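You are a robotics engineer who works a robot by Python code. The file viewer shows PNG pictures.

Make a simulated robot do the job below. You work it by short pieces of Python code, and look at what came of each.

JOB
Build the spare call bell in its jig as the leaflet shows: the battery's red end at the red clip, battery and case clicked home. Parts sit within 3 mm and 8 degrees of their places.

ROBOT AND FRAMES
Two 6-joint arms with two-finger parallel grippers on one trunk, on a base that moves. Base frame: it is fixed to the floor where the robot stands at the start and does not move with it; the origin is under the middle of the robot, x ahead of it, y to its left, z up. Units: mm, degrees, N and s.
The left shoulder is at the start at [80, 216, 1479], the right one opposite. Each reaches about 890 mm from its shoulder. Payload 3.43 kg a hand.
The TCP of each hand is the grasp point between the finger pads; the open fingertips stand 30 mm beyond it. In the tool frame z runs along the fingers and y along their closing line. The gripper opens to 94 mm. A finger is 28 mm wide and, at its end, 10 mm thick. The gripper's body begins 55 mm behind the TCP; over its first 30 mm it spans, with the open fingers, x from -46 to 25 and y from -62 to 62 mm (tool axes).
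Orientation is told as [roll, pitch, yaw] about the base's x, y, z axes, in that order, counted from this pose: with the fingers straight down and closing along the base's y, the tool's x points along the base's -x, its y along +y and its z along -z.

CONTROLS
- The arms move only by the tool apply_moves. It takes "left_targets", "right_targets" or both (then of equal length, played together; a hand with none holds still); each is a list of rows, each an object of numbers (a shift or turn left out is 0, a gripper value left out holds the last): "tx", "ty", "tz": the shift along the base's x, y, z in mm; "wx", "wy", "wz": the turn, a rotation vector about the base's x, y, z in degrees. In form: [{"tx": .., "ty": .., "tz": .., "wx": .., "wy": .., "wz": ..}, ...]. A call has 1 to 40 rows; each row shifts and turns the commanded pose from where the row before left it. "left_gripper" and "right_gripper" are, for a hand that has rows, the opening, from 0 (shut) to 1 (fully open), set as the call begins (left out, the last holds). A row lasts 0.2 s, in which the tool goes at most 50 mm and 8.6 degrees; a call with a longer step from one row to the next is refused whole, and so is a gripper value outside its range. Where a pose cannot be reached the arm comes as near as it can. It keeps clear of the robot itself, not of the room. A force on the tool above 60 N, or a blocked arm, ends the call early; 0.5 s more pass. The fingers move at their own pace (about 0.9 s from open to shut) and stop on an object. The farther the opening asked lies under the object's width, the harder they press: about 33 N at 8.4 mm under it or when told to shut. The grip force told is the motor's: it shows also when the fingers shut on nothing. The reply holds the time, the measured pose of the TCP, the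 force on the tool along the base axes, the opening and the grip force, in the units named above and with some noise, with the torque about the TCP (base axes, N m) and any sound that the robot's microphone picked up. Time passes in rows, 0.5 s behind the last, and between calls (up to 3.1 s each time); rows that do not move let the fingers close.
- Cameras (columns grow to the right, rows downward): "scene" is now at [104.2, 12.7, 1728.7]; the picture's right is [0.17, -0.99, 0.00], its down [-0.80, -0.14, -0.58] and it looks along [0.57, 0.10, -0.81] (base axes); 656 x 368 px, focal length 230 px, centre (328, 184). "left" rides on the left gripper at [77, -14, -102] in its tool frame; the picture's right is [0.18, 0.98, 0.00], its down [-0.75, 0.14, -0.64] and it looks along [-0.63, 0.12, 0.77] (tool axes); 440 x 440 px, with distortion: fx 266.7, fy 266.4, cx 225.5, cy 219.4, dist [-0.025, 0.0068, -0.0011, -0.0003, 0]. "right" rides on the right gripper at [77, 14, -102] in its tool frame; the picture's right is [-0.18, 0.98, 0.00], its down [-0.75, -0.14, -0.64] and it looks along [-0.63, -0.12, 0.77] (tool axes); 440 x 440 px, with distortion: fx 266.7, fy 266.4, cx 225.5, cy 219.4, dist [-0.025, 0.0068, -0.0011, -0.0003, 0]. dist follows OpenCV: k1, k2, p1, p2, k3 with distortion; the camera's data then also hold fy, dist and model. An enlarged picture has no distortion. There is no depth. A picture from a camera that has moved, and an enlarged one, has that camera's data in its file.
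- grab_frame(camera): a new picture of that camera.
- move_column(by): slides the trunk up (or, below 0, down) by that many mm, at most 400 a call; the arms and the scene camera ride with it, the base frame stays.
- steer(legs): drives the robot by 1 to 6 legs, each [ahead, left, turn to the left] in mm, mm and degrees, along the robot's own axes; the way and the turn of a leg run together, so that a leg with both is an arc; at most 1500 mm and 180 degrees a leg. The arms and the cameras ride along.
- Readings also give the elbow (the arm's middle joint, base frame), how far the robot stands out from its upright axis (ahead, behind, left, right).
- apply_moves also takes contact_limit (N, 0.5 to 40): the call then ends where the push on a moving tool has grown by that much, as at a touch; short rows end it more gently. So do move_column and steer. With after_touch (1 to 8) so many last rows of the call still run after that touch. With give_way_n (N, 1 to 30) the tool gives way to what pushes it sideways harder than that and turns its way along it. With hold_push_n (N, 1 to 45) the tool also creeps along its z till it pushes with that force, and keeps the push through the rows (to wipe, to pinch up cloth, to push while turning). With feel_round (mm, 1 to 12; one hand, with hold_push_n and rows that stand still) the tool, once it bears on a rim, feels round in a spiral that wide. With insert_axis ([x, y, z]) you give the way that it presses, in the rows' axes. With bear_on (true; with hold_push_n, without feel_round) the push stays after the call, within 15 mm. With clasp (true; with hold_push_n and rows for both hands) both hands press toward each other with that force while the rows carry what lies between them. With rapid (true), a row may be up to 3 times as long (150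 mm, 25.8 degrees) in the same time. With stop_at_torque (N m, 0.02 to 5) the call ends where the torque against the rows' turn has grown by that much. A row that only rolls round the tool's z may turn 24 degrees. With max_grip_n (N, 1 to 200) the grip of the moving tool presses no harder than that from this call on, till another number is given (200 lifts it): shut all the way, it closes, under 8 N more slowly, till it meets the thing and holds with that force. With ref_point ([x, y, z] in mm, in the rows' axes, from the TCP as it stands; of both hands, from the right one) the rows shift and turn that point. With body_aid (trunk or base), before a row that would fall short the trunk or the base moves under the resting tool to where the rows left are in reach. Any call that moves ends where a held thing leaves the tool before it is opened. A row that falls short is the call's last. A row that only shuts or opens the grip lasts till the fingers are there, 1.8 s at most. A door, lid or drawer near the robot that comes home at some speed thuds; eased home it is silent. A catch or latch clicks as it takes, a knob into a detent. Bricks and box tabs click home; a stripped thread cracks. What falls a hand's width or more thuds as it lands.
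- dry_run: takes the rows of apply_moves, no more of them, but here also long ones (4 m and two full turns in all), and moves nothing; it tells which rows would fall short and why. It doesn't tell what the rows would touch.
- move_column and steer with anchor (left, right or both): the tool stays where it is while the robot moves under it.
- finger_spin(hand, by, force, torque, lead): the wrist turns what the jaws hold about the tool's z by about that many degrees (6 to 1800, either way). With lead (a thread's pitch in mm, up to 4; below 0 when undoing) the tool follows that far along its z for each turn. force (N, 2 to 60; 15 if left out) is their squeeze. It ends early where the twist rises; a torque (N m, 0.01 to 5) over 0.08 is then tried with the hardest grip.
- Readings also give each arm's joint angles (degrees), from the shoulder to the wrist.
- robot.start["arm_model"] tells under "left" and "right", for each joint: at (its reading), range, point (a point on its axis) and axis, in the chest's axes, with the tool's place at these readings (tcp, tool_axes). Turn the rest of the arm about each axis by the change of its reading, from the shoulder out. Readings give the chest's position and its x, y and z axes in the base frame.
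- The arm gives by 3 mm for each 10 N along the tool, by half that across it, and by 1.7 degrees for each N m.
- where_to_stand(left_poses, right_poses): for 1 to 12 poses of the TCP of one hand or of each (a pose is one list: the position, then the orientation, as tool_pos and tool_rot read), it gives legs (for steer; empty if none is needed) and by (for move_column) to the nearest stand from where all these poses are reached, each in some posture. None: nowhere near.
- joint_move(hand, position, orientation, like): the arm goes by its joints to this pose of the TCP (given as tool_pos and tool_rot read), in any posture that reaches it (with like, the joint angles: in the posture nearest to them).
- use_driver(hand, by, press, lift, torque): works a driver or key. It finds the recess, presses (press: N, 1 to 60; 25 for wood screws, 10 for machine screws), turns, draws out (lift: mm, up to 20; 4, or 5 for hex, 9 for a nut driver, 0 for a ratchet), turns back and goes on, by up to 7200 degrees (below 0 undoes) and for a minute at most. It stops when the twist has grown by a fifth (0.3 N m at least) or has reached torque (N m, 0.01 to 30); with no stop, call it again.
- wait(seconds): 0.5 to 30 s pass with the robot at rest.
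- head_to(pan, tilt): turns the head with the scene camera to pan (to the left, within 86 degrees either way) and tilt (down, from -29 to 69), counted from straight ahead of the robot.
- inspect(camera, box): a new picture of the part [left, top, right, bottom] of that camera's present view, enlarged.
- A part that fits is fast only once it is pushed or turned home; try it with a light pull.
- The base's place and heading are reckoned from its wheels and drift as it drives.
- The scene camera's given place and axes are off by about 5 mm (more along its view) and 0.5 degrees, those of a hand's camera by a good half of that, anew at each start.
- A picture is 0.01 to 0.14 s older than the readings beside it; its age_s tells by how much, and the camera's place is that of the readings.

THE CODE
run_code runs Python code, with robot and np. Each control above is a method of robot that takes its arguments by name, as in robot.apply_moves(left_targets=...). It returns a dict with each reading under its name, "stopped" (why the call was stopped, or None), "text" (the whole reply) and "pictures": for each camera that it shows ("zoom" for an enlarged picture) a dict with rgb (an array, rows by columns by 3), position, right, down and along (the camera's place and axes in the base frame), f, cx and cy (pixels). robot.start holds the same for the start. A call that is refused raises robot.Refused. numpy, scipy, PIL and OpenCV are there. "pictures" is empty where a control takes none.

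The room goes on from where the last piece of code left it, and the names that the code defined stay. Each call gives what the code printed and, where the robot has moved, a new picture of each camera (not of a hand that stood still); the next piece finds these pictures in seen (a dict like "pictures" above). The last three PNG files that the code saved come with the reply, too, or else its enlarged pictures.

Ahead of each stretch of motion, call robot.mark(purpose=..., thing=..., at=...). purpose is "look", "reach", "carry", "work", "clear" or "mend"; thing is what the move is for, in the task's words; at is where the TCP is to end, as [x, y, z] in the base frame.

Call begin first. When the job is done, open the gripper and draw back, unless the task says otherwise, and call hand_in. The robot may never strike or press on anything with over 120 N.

Request:
begin()

```text
The code runs in /workdir/runs/start0.
t: 0.0
left_tool_pos: [567.9, 341.6, 1068.0]
left_tool_rot: [0.0, -0.1, 0.0]
left_ft_force: [0.1, 0.4, -0.3]
left_moment: [0.0, -0.01, 0.02]
left_gripper_width: 93.7
left_grasp_force: 0.0
left_joint angles: [14.4, 27.4, 0.0, 87.3, 0.0, -114.7, -14.4]
left_elbow: [274.0, 262.7, 1172.8]
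right_tool_pos: [551.6, -116.2, 964.8]
right_tool_rot: [0.0, 0.1, -0.1]
right_ft_force: [0.2, -0.4, 0.1]
right_moment: [0.0, -0.03, -0.02]
right_gripper_width: 93.9
right_grasp_force: 0.2
right_joint angles: [-11.9, 20.6, 0.0, 79.2, 0.0, -99.9, 11.9]
right_elbow: [238.9, -183.7, 1151.2]
trunk travel left (down, up): [-811.0, 29.0]
robot x, y, heading: [-1.8, -1.7, -0.1]
stands out: [616.0, 332.0, 403.0, 304.0]
chest position: [1.8, 0.3, 1480.3]
chest axes: [[1.0, 0.0, -0.0003], [0.0, 1.0, -0.0001], [0.0003, 0.0001, 1.0]]
head pan, tilt: [9.7, 54.4]
at 0 s; pictures: scene, right, left
```

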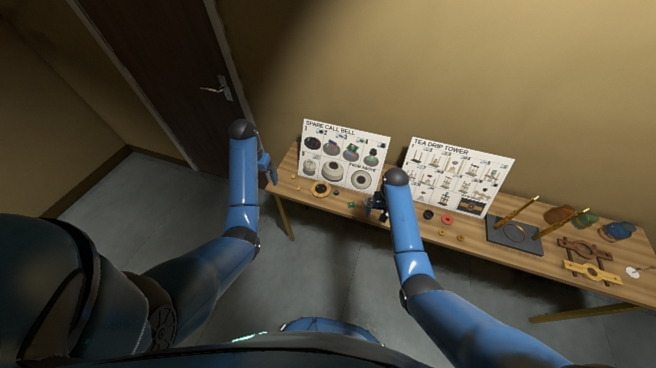

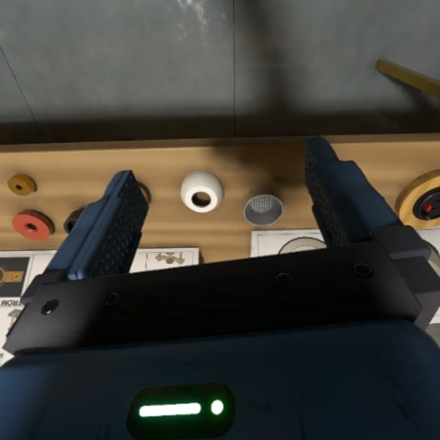

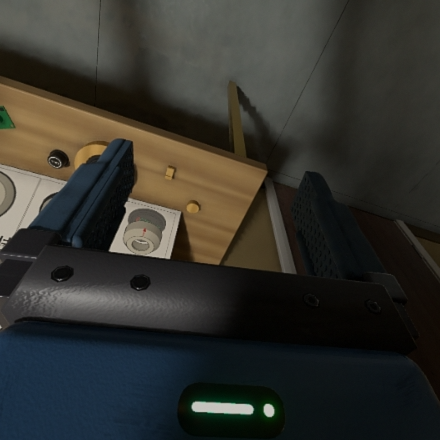

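```python
from PIL import Image
import cv2
def save(p,name,scale=1):
    im=Image.fromarray(p['rgb'])
    if scale!=1: im=im.resize((int(im.width*scale),int(im.height*scale)),Image.LANCZOS)
    im.save(name)
r=robot.inspect(camera='scene',box=[292,112,398,200]); z1=r['pictures']['zoom']; print(r['text']); print(z1['rgb'].shape)
save(z1,'a.png')
r=robot.inspect(camera='scene',box=[280,160,390,230]); z2=r['pictures']['zoom']
save(z2,'b.png')
print({k:v for k,v in z2.items() if k!='rgb'})
print(robot.start.keys())
```

```text
4.18 times; it has an f, cx and cy of its own
(368, 656, 3)
{'position': array([ 104.2,   12.7, 1728.7]), 'right': array([ 0.1682, -0.9857,  0.    ]), 'down': array([-0.8016, -0.1368, -0.582 ]), 'along': array([ 0.5737,  0.0979, -0.8132]), 'f': 1209.6, 'cx': 291.2, 'cy': 126.2, 'age_s': 0.108}
dict_keys(['stopped', 'text', 't', 'left_tool_pos', 'left_tool_rot', 'left_ft_force', 'left_moment', 'left_gripper_width', 'left_grasp_force', 'left_joint angles', 'left_elbow', 'right_tool_pos', 'right_tool_rot', 'right_ft_force', 'right_moment', 'right_gripper_width', 'right_grasp_force', 'right_joint angles', 'right_elbow', 'trunk travel left (down, up)', 'robot x, y, heading', 'stands out', 'chest position', 'chest axes', 'head pan, tilt', 'pictures', 'arm_model'])
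at 0 s; pictures: a.png, b.png
```

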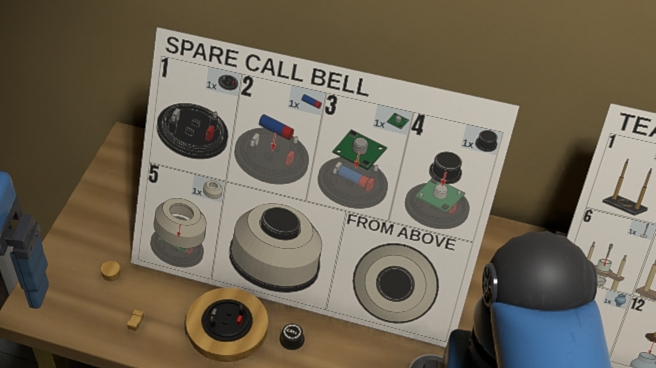

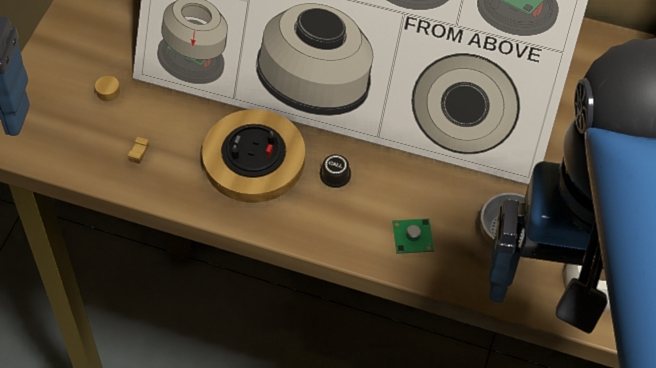

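```python
def zoom(cam,box,name,scale=1.5):
    r=robot.inspect(camera=cam,box=box); z=r['pictures']['zoom']; save(z,name,scale); return z
z=zoom('scene',[300,122,346,156],'a.png',2)
z=zoom('scene',[340,132,390,170],'b.png',2)
z=zoom('scene',[296,148,350,186],'c.png',2)
```

```text
at 0 s; pictures: a.png, b.png, c.png
```

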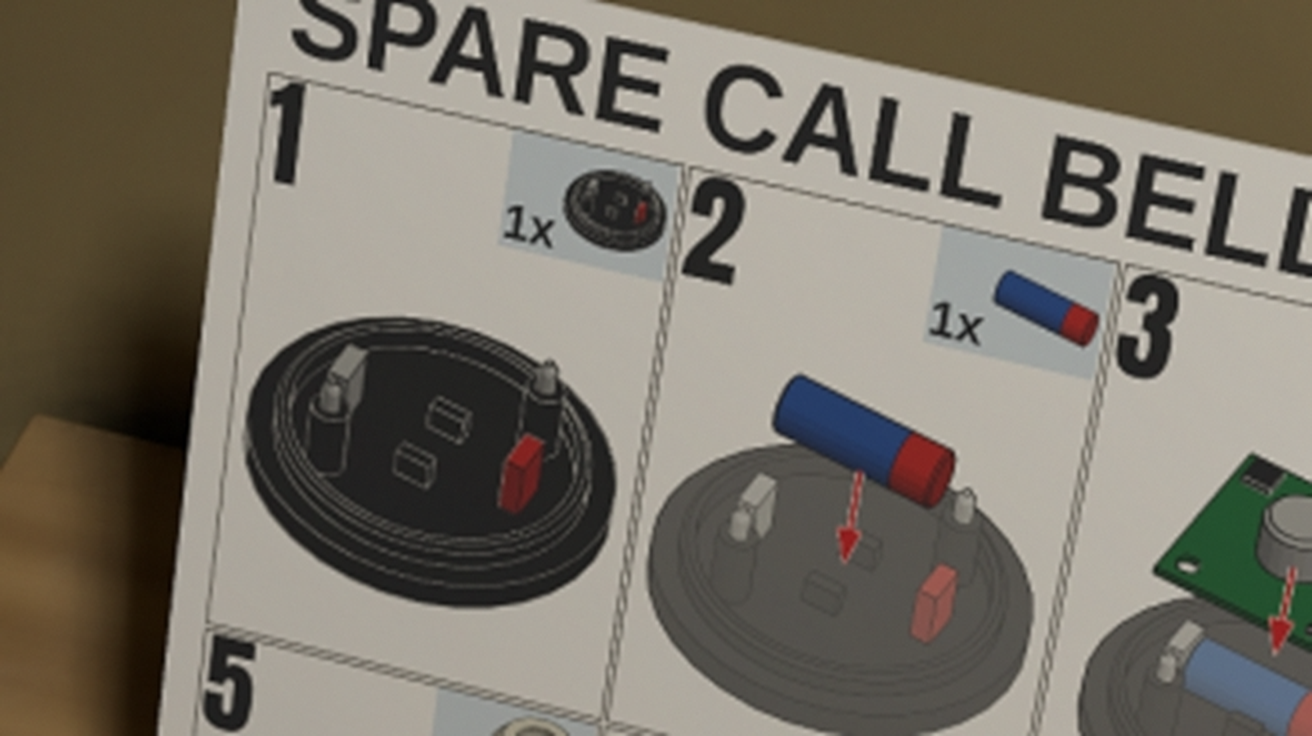

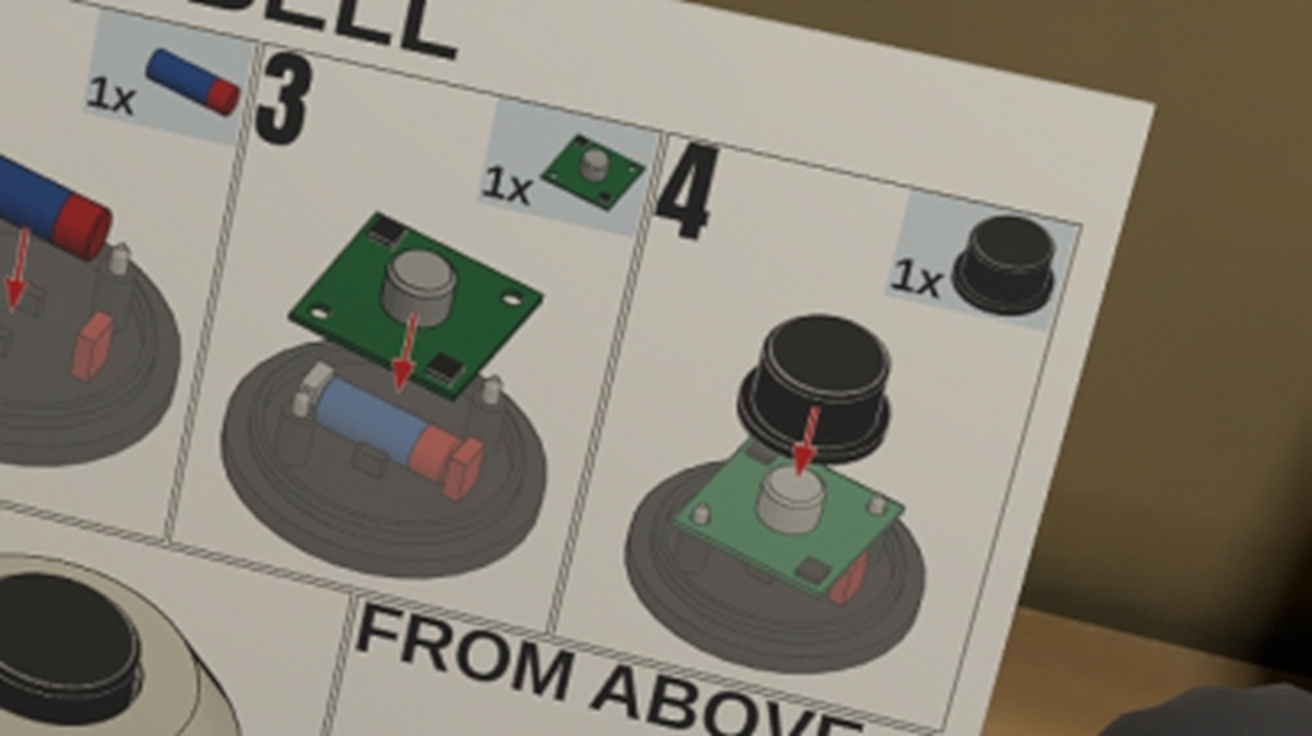

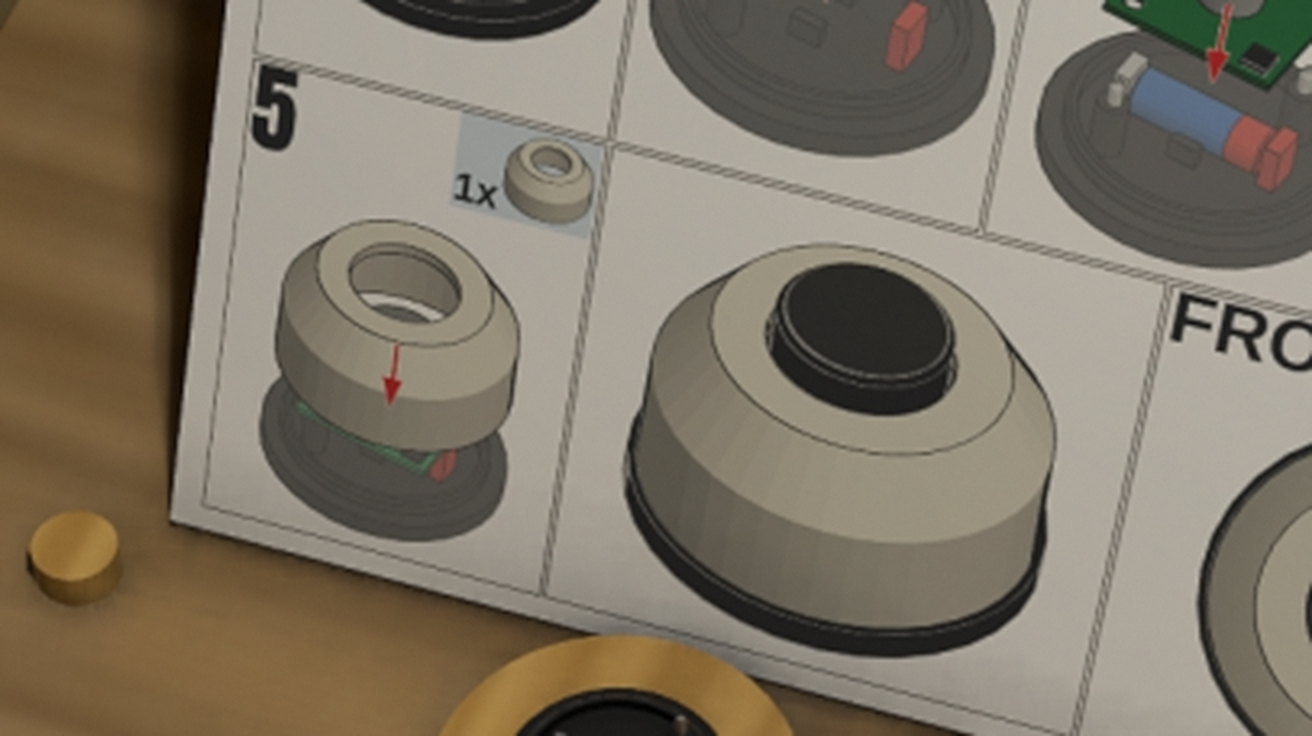

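```python
z=zoom('scene',[284,168,340,204],'a.png',2)
z=zoom('scene',[400,190,510,255],'b.png',2)
z=zoom('right',[0,120,220,300],'c.png',2)
```

```text
at 0 s; pictures: a.png, b.png, c.png
```

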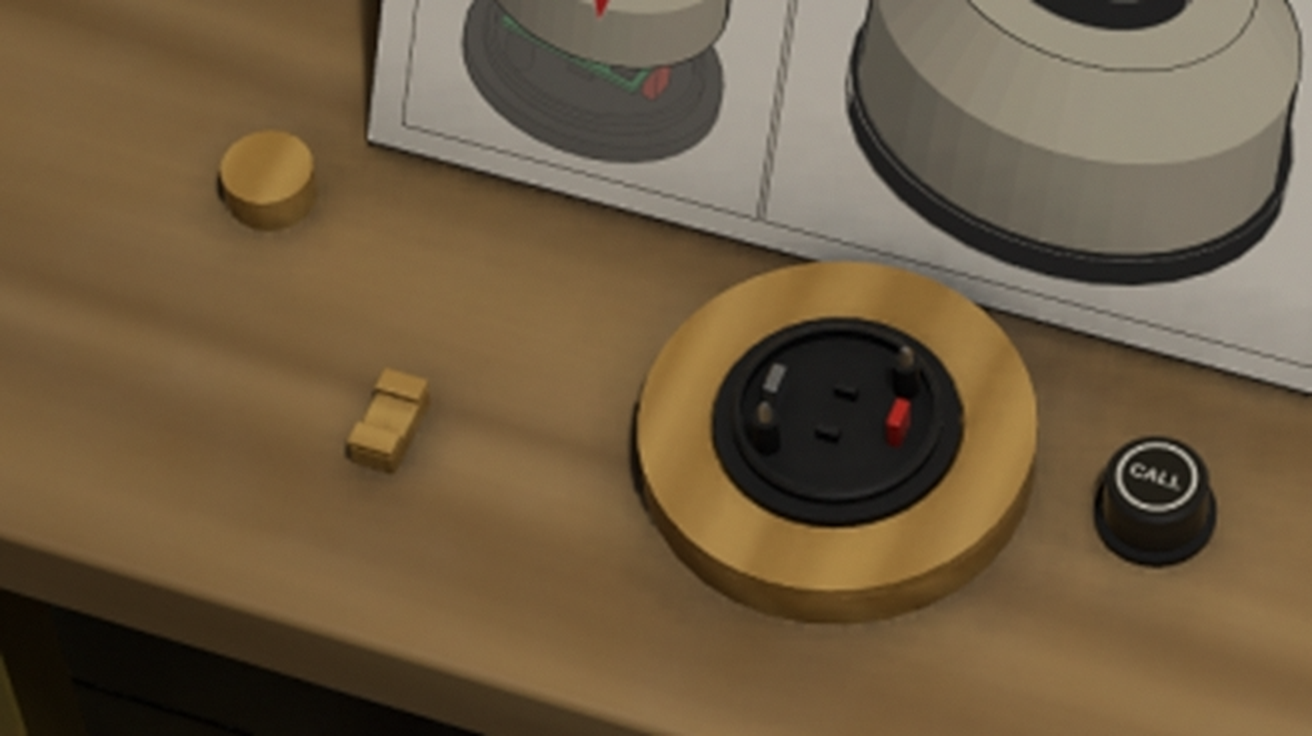

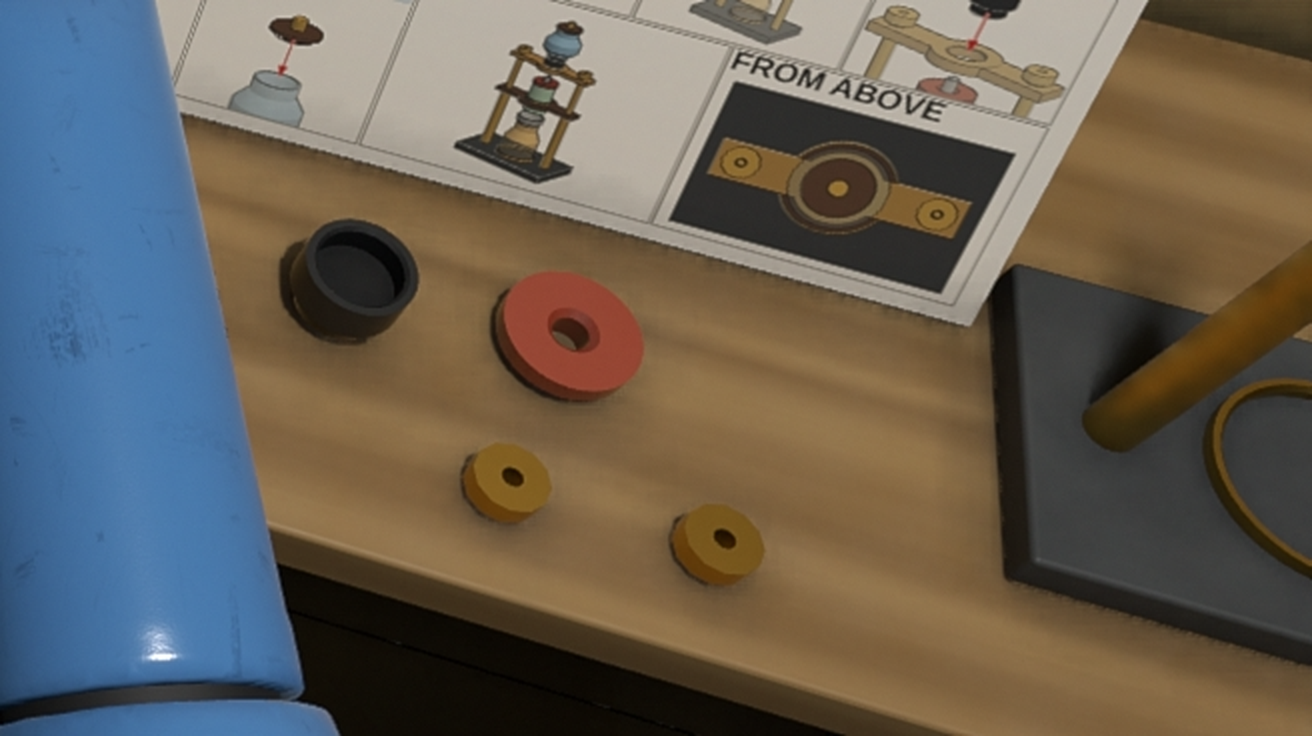

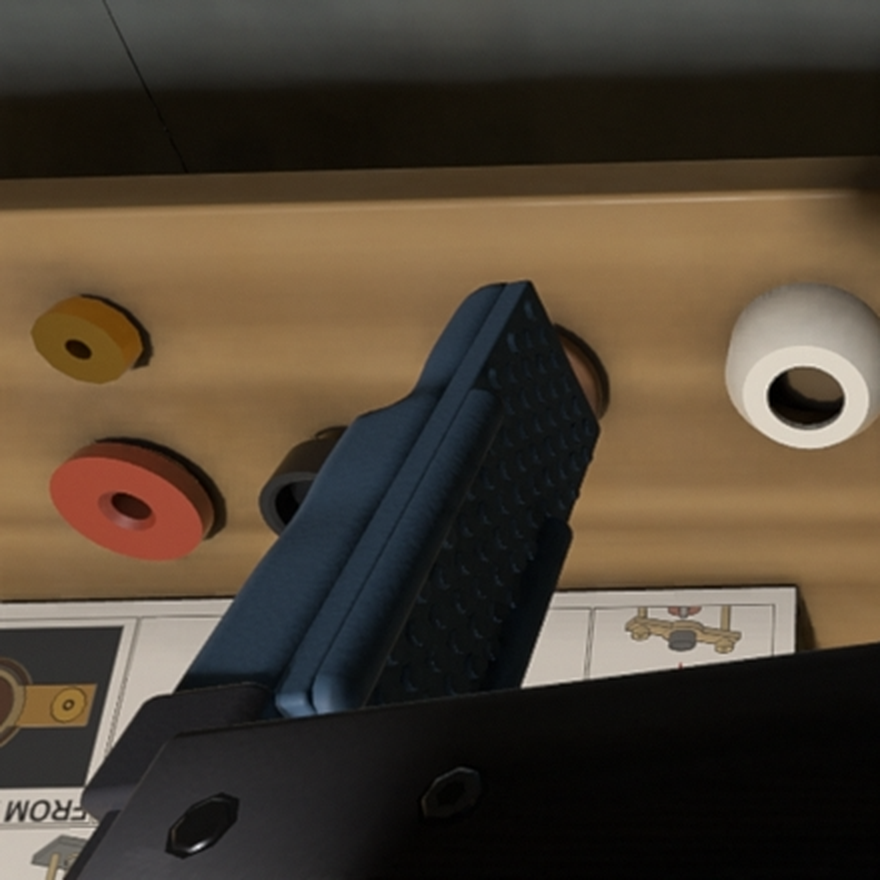

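```python
z=zoom('scene',[520,190,656,310],'a.png',2)
z=zoom('right',[160,120,340,280],'b.png',2)
z=zoom('left',[0,70,270,280],'c.png',2)
```

```text
at 0 s; pictures: a.png, b.png, c.png
```

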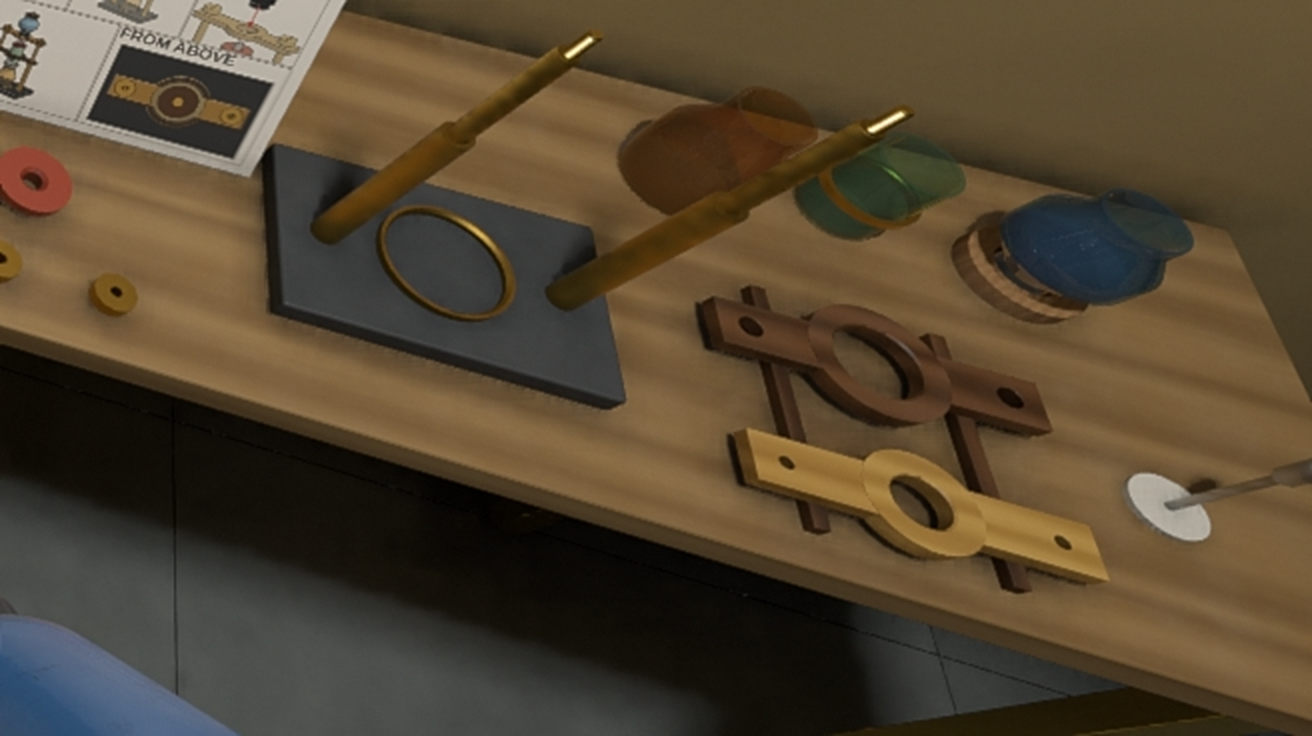

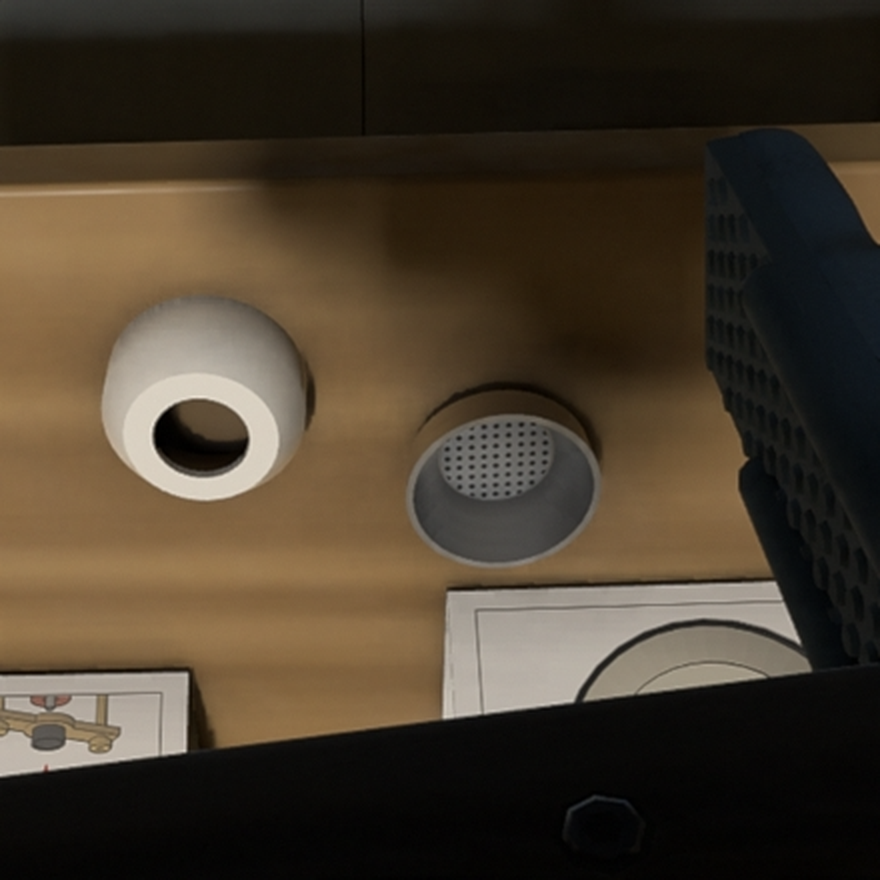

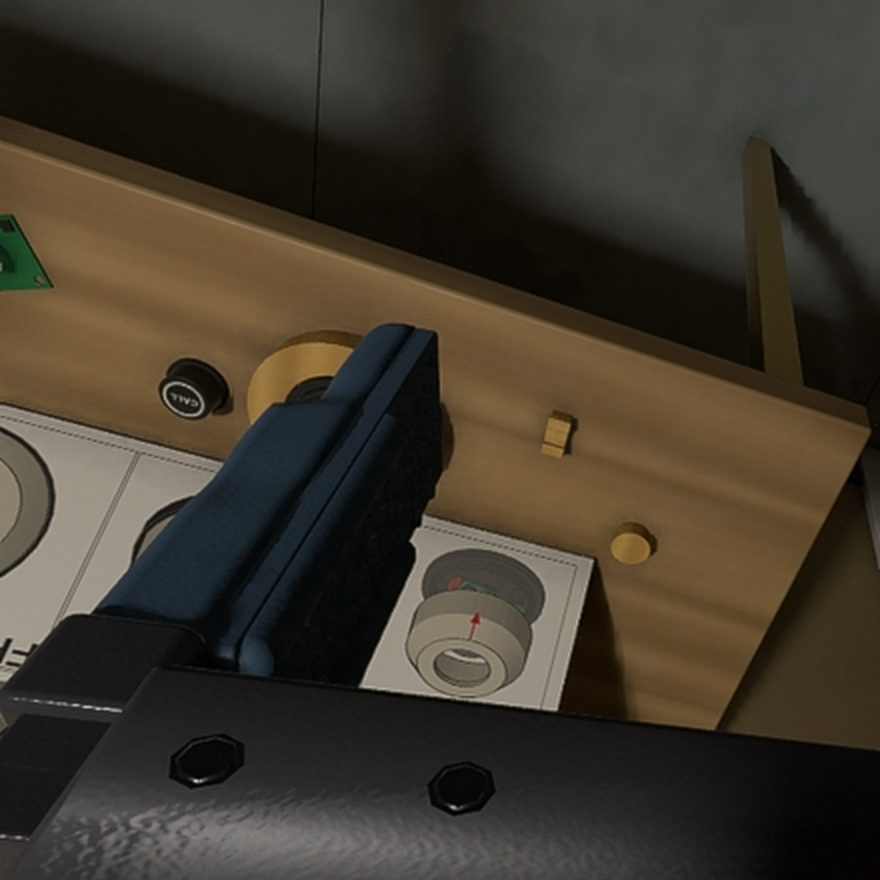

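```python
z=zoom('scene',[335,185,395,225],'a.png',2)
def zoomb(cam,box,name,scale=2,g=0.5):
    r=robot.inspect(camera=cam,box=box); z=r['pictures']['zoom']
    a=(255*(z['rgb']/255.)**g).astype(np.uint8)
    save({'rgb':a},name,scale); return z
z=zoomb('scene',[240,180,420,320],'b.png',2)
z=zoomb('scene',[410,230,656,368],'c.png',2)
```

```text
at 0 s; pictures: a.png, b.png, c.png
```

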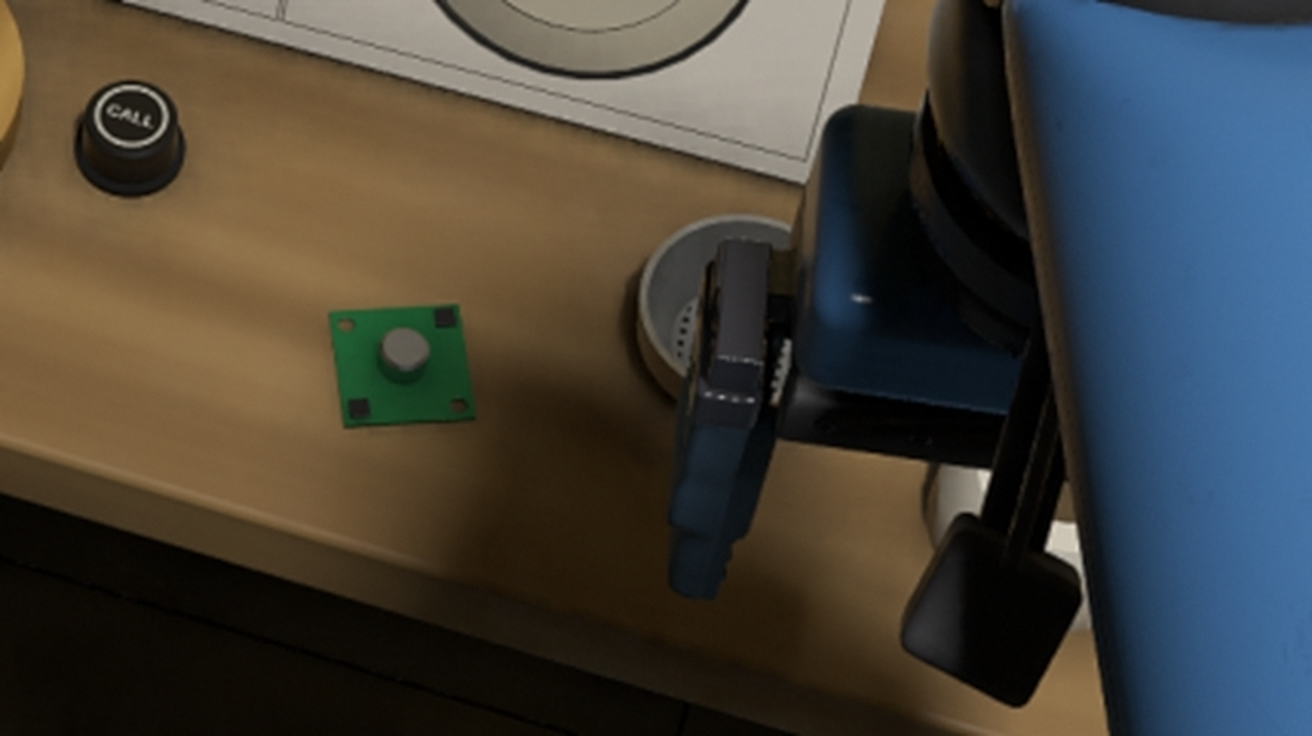

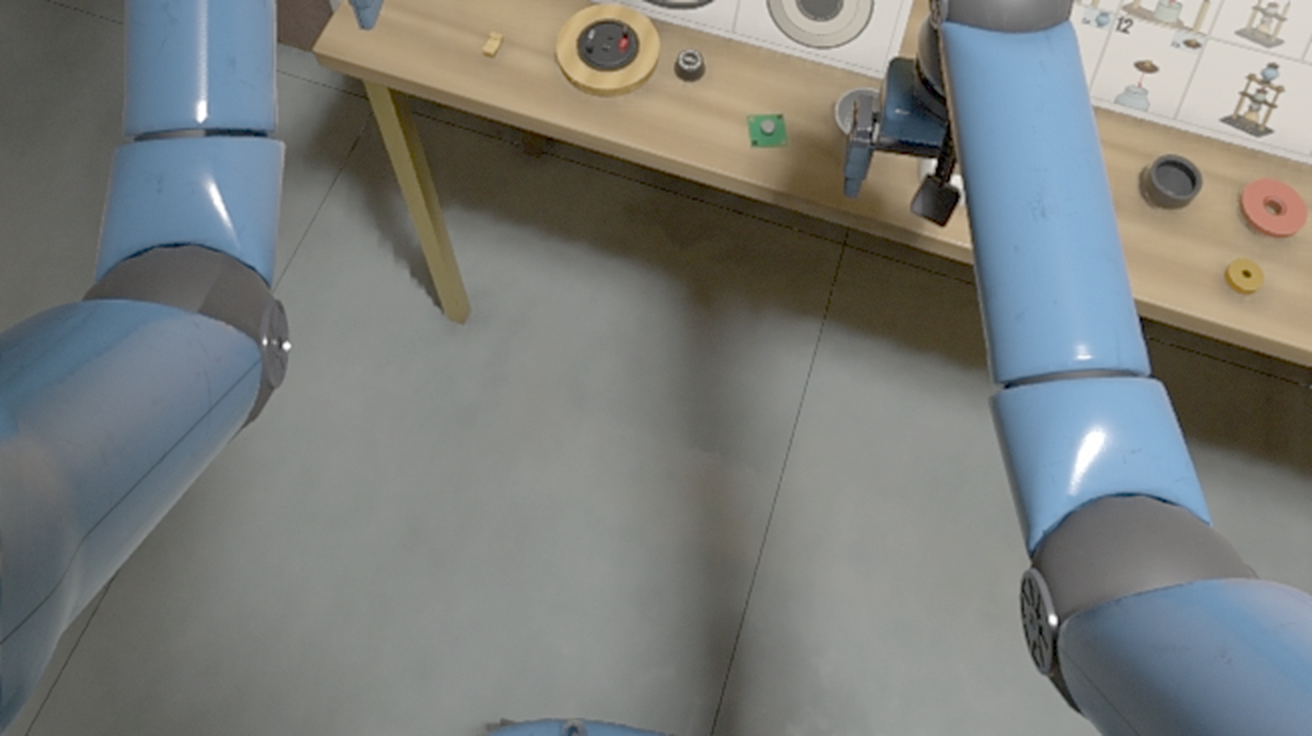

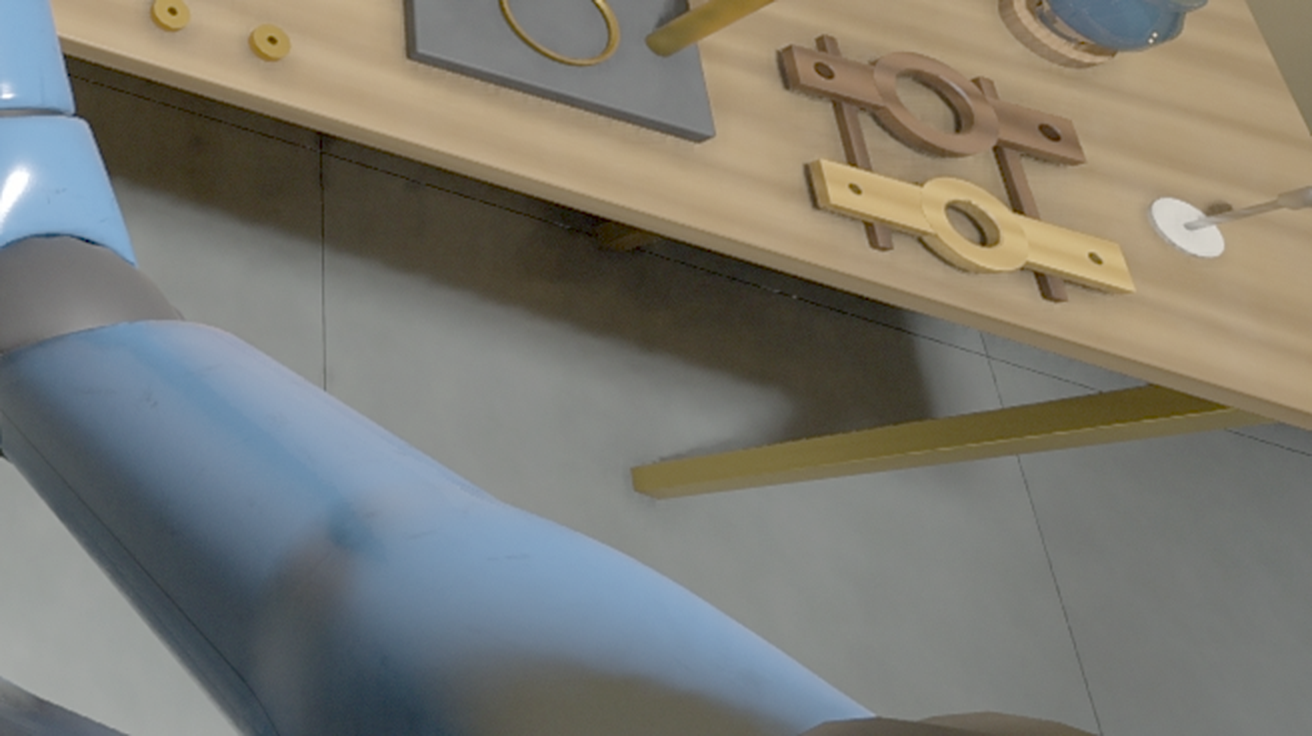

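```python
def ray(p,u,v):
    if 'dist' in p and p.get('dist') is not None:
        K=np.array([[p['f'],0,p['cx']],[0,p.get('fy',p['f']),p['cy']],[0,0,1]])
        x,y=cv2.undistortPoints(np.array([[[u,v]]],float),K,np.array(p['dist'],float))[0,0]
    else:
        x=(u-p['cx'])/p['f']; y=(v-p['cy'])/p.get('fy',p['f'])
    d=np.array(p['along'])+x*np.array(p['right'])+y*np.array(p['down'])
    return np.array(p['position'],float),d/np.linalg.norm(d)
def onz(p,u,v,z):
    o,d=ray(p,u,v); return o+d*(z-o[2])/d[2]
def tri(*obs):
    A=np.zeros((3,3));b=np.zeros(3);R=[]
    for p,u,v in obs:
        o,d=ray(p,u,v);M=np.eye(3)-np.outer(d,d);A+=M;b+=M@o;R.append((o,M))
    X=np.linalg.solve(A,b)
    return X,[round(float(np.linalg.norm(M@(X-o))),2) for o,M in R]
def proj(p,X):
    X=np.asarray(X,float)-np.array(p['position'])
    x=X@np.array(p['right']);y=X@np.array(p['down']);z=X@np.array(p['along'])
    x=x/z;y=y/z
    if 'dist' in p and p.get('dist') is not None:
        k1,k2,p1,p2,k3=p['dist'];r2=x*x+y*y;k=1+k1*r2+k2*r2*r2+k3*r2**3
        x,y=x*k+2*p1*x*y+p2*(r2+2*x*x),y*k+p1*(r2+2*y*y)+2*p2*x*y
    return np.stack([p['cx']+p['f']*x,p['cy']+p.get('fy',p['f'])*y],-1)
def ortho(p,z,xr,yr,s=1):
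    xs=np.arange(xr[1],xr[0],-1/s);ys=np.arange(yr[1],yr[0],-1/s)
    X,Y=np.meshgrid(xs,ys,indexing='ij')
    uv=proj(p,np.stack([X,Y,np.full_like(X,z)],-1)).astype(np.float32)
    return cv2.remap(p['rgb'],uv[...,0],uv[...,1],cv2.INTER_CUBIC)
np.set_printoptions(precision=2,suppress=True)
P=robot.start['pictures']
for k in P: print(k,{a:b for a,b in P[k].items() if a!='rgb'})
zs=zoom('scene',[284,168,340,204],'a.png',2)
zl=zoom('left',[0,70,270,280],'c.png',2)
print(tri((zs,1157/2,475/2),(zl,186/2,397/2)))
print(tri((zs,267/2,166/2),(zl,630/2,545/2)))
print(tri((zs,368/2,143/2),(zl,595/2,558/2)))
```

```text
scene {'position': array([ 104.2,   12.7, 1728.7]), 'right': array([ 0.17, -0.99,  0.  ]), 'down': array([-0.8 , -0.14, -0.58]), 'along': array([ 0.57,  0.1 , -0.81]), 'f': 230.1, 'cx': 328.0, 'cy': 184.0, 'age_s': 0.108}
right {'position': array([ 473. , -100.9, 1067.2]), 'right': array([0.18, 0.98, 0.  ]), 'down': array([ 0.75, -0.14,  0.64]), 'along': array([ 0.63, -0.12, -0.77]), 'f': 266.7, 'cx': 225.5, 'cy': 219.4, 'fy': 266.4, 'dist': array([-0.03,  0.01, -0.  , -0.  ,  0.  ]), 'model': 'radial', 'age_s': 0.09}
left {'position': array([ 490.6,  324.3, 1171.4]), 'right': array([-0.18,  0.98, -0.  ]), 'down': array([0.75, 0.14, 0.64]), 'along': array([ 0.63,  0.12, -0.77]), 'f': 266.7, 'cx': 225.5, 'cy': 219.4, 'fy': 266.4, 'dist': array([-0.03,  0.01, -0.  , -0.  ,  0.  ]), 'model': 'radial', 'age_s': 0.09}
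(array([751.51,  79.2 , 762.04]), [2.0, 2.0])
(array([802.23, 318.93, 768.15]), [0.89, 0.89])
(array([822.99, 298.6 , 757.61]), [1.97, 1.97])
at 0 s; pictures: a.png, c.png
```

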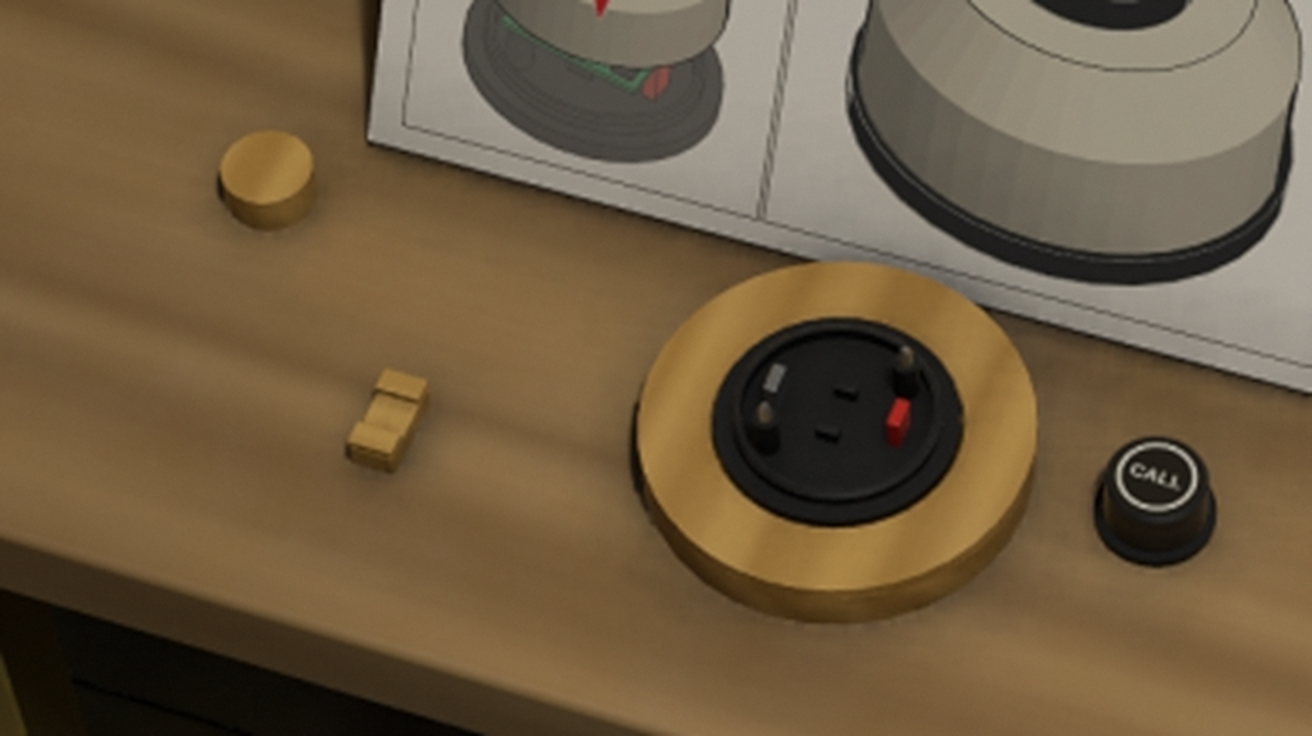

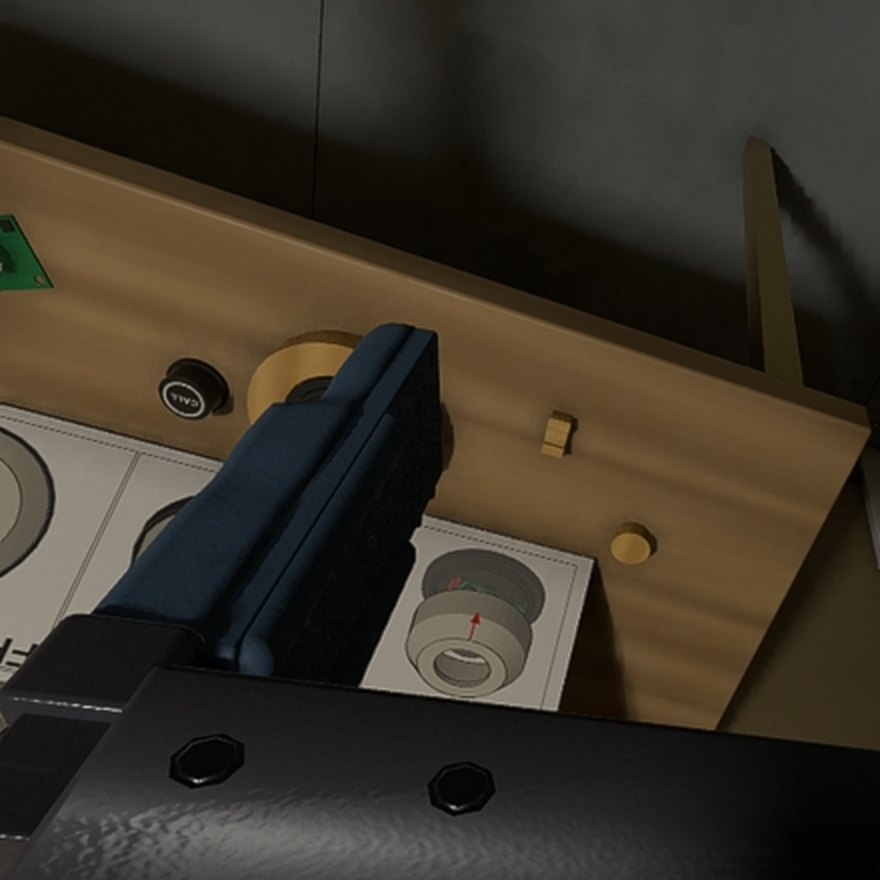

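```python
ims=[ortho(P[k],750,(600,1100),(-1300,550),0.8) for k in ['scene','right','left']]
Image.fromarray(np.vstack(ims)).save('a.png')
z=zoomb('scene',[255,130,315,205],'b.png',2,0.7)
z=zoomb('scene',[375,130,435,205],'c.png',2,0.7)
```

```text
at 0 s; pictures: a.png, b.png, c.png
```

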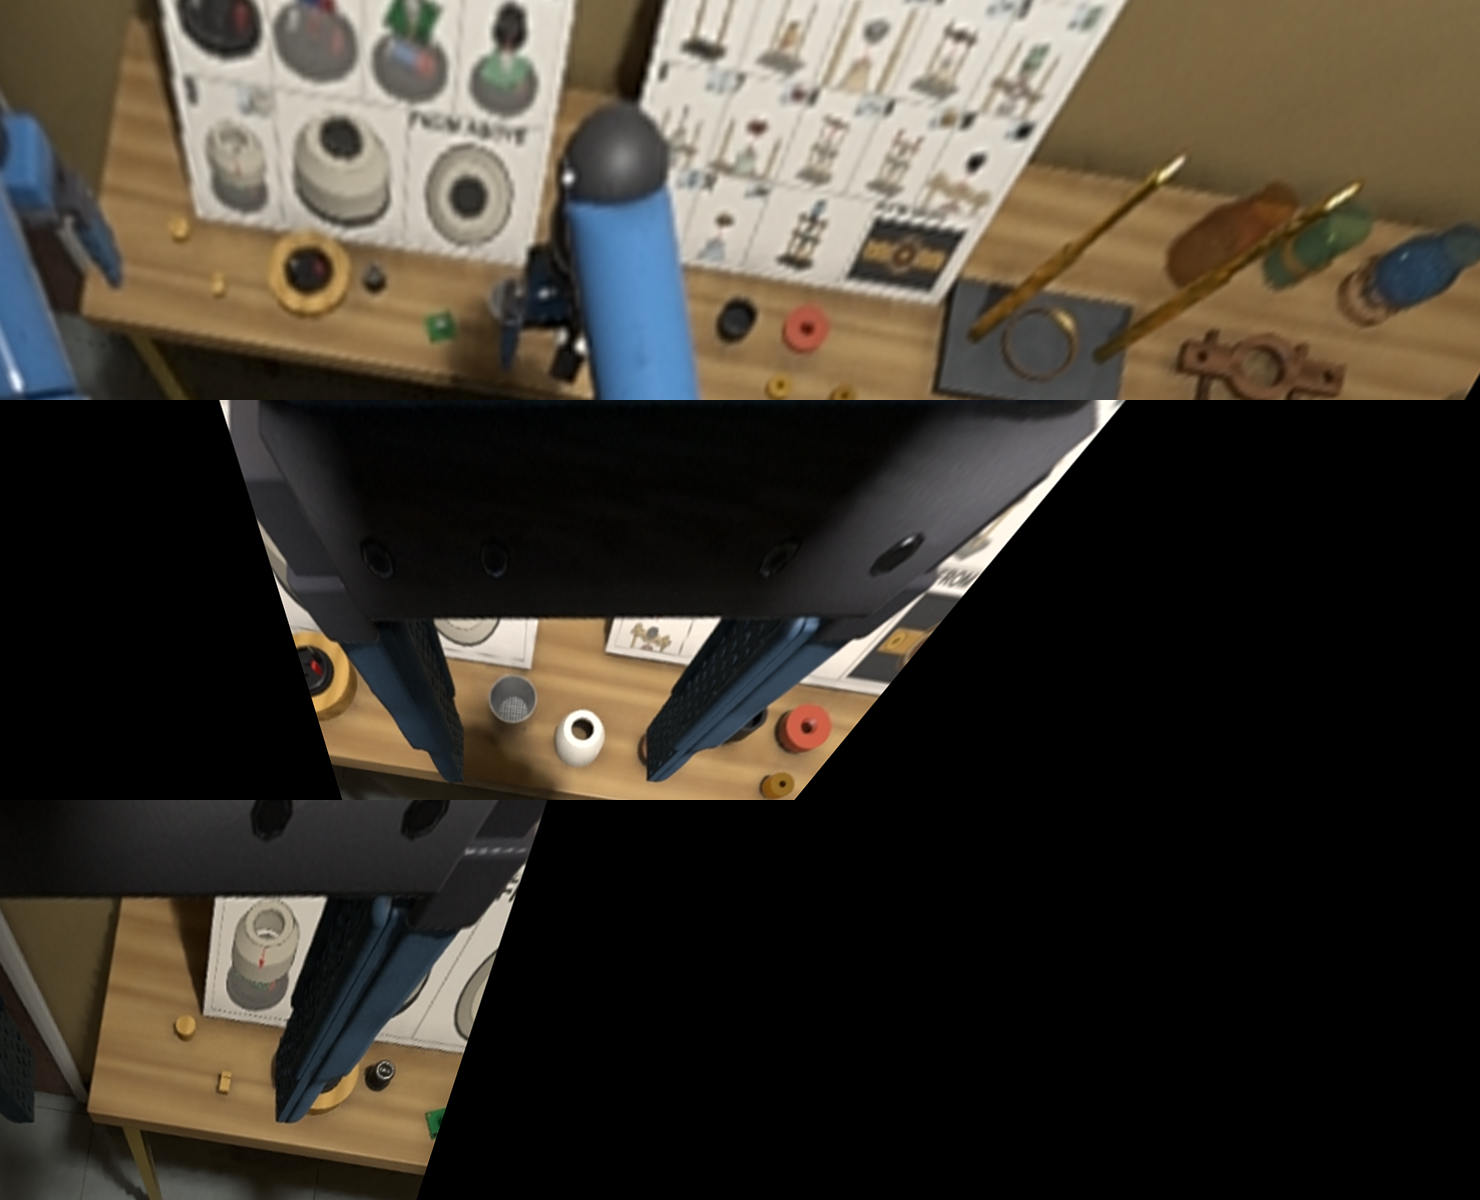

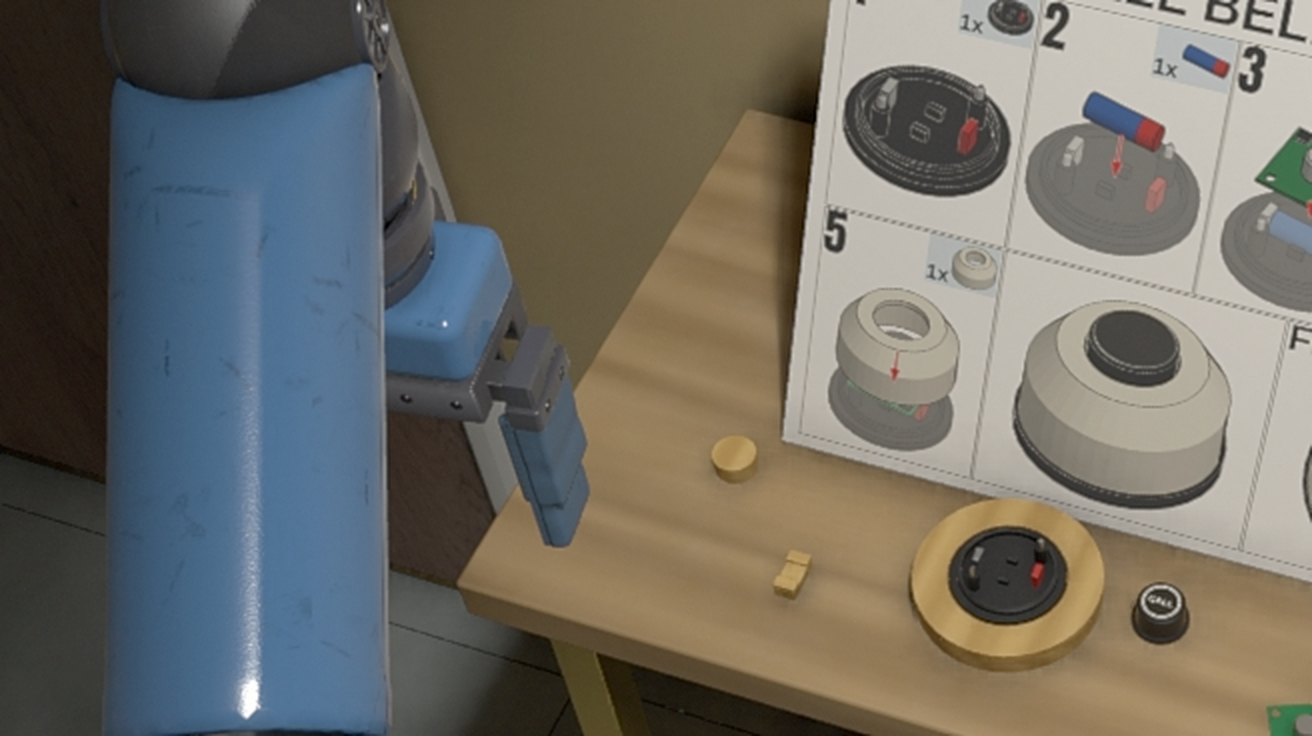

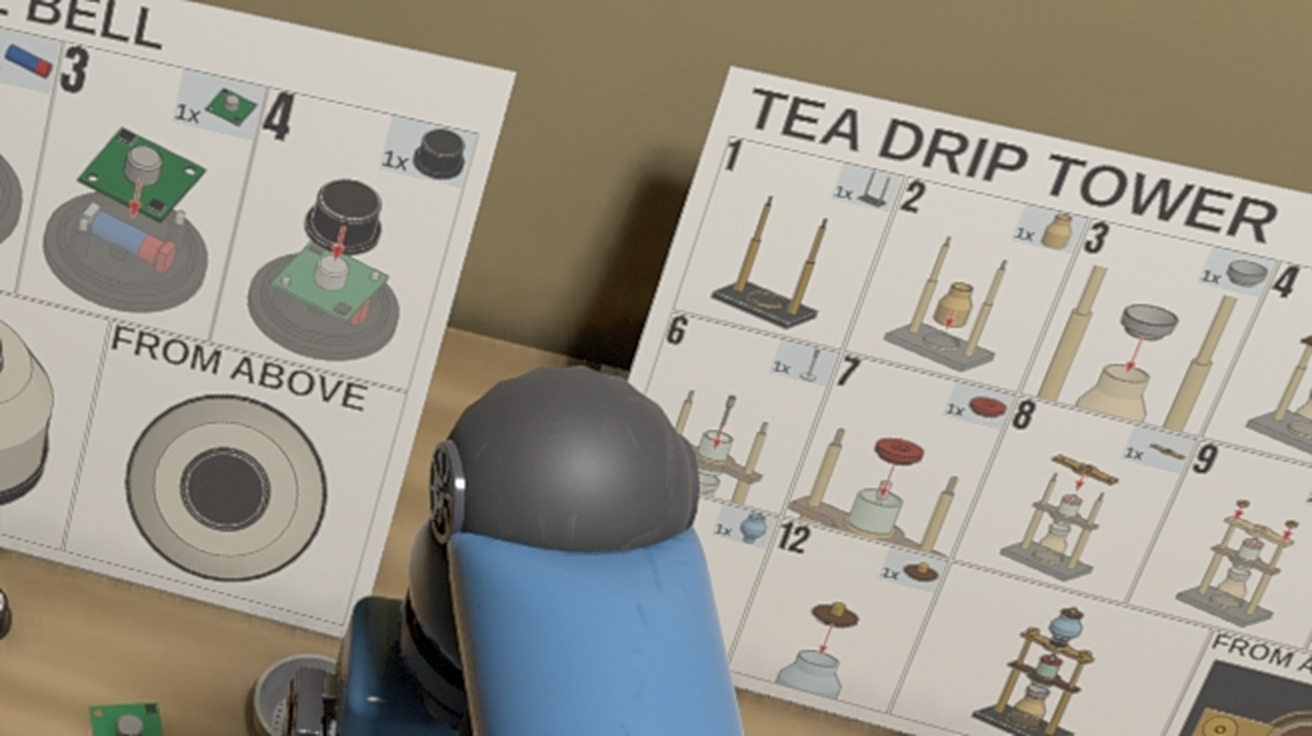

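```python
z=zoomb('scene',[388,158,412,176],'a.png',2,0.6)
z=zoomb('right',[175,165,230,220],'b.png',2,0.6)
z=zoomb('right',[50,160,160,260],'c.png',2,0.6)
```

```text
at 0 s; pictures: a.png, b.png, c.png
```

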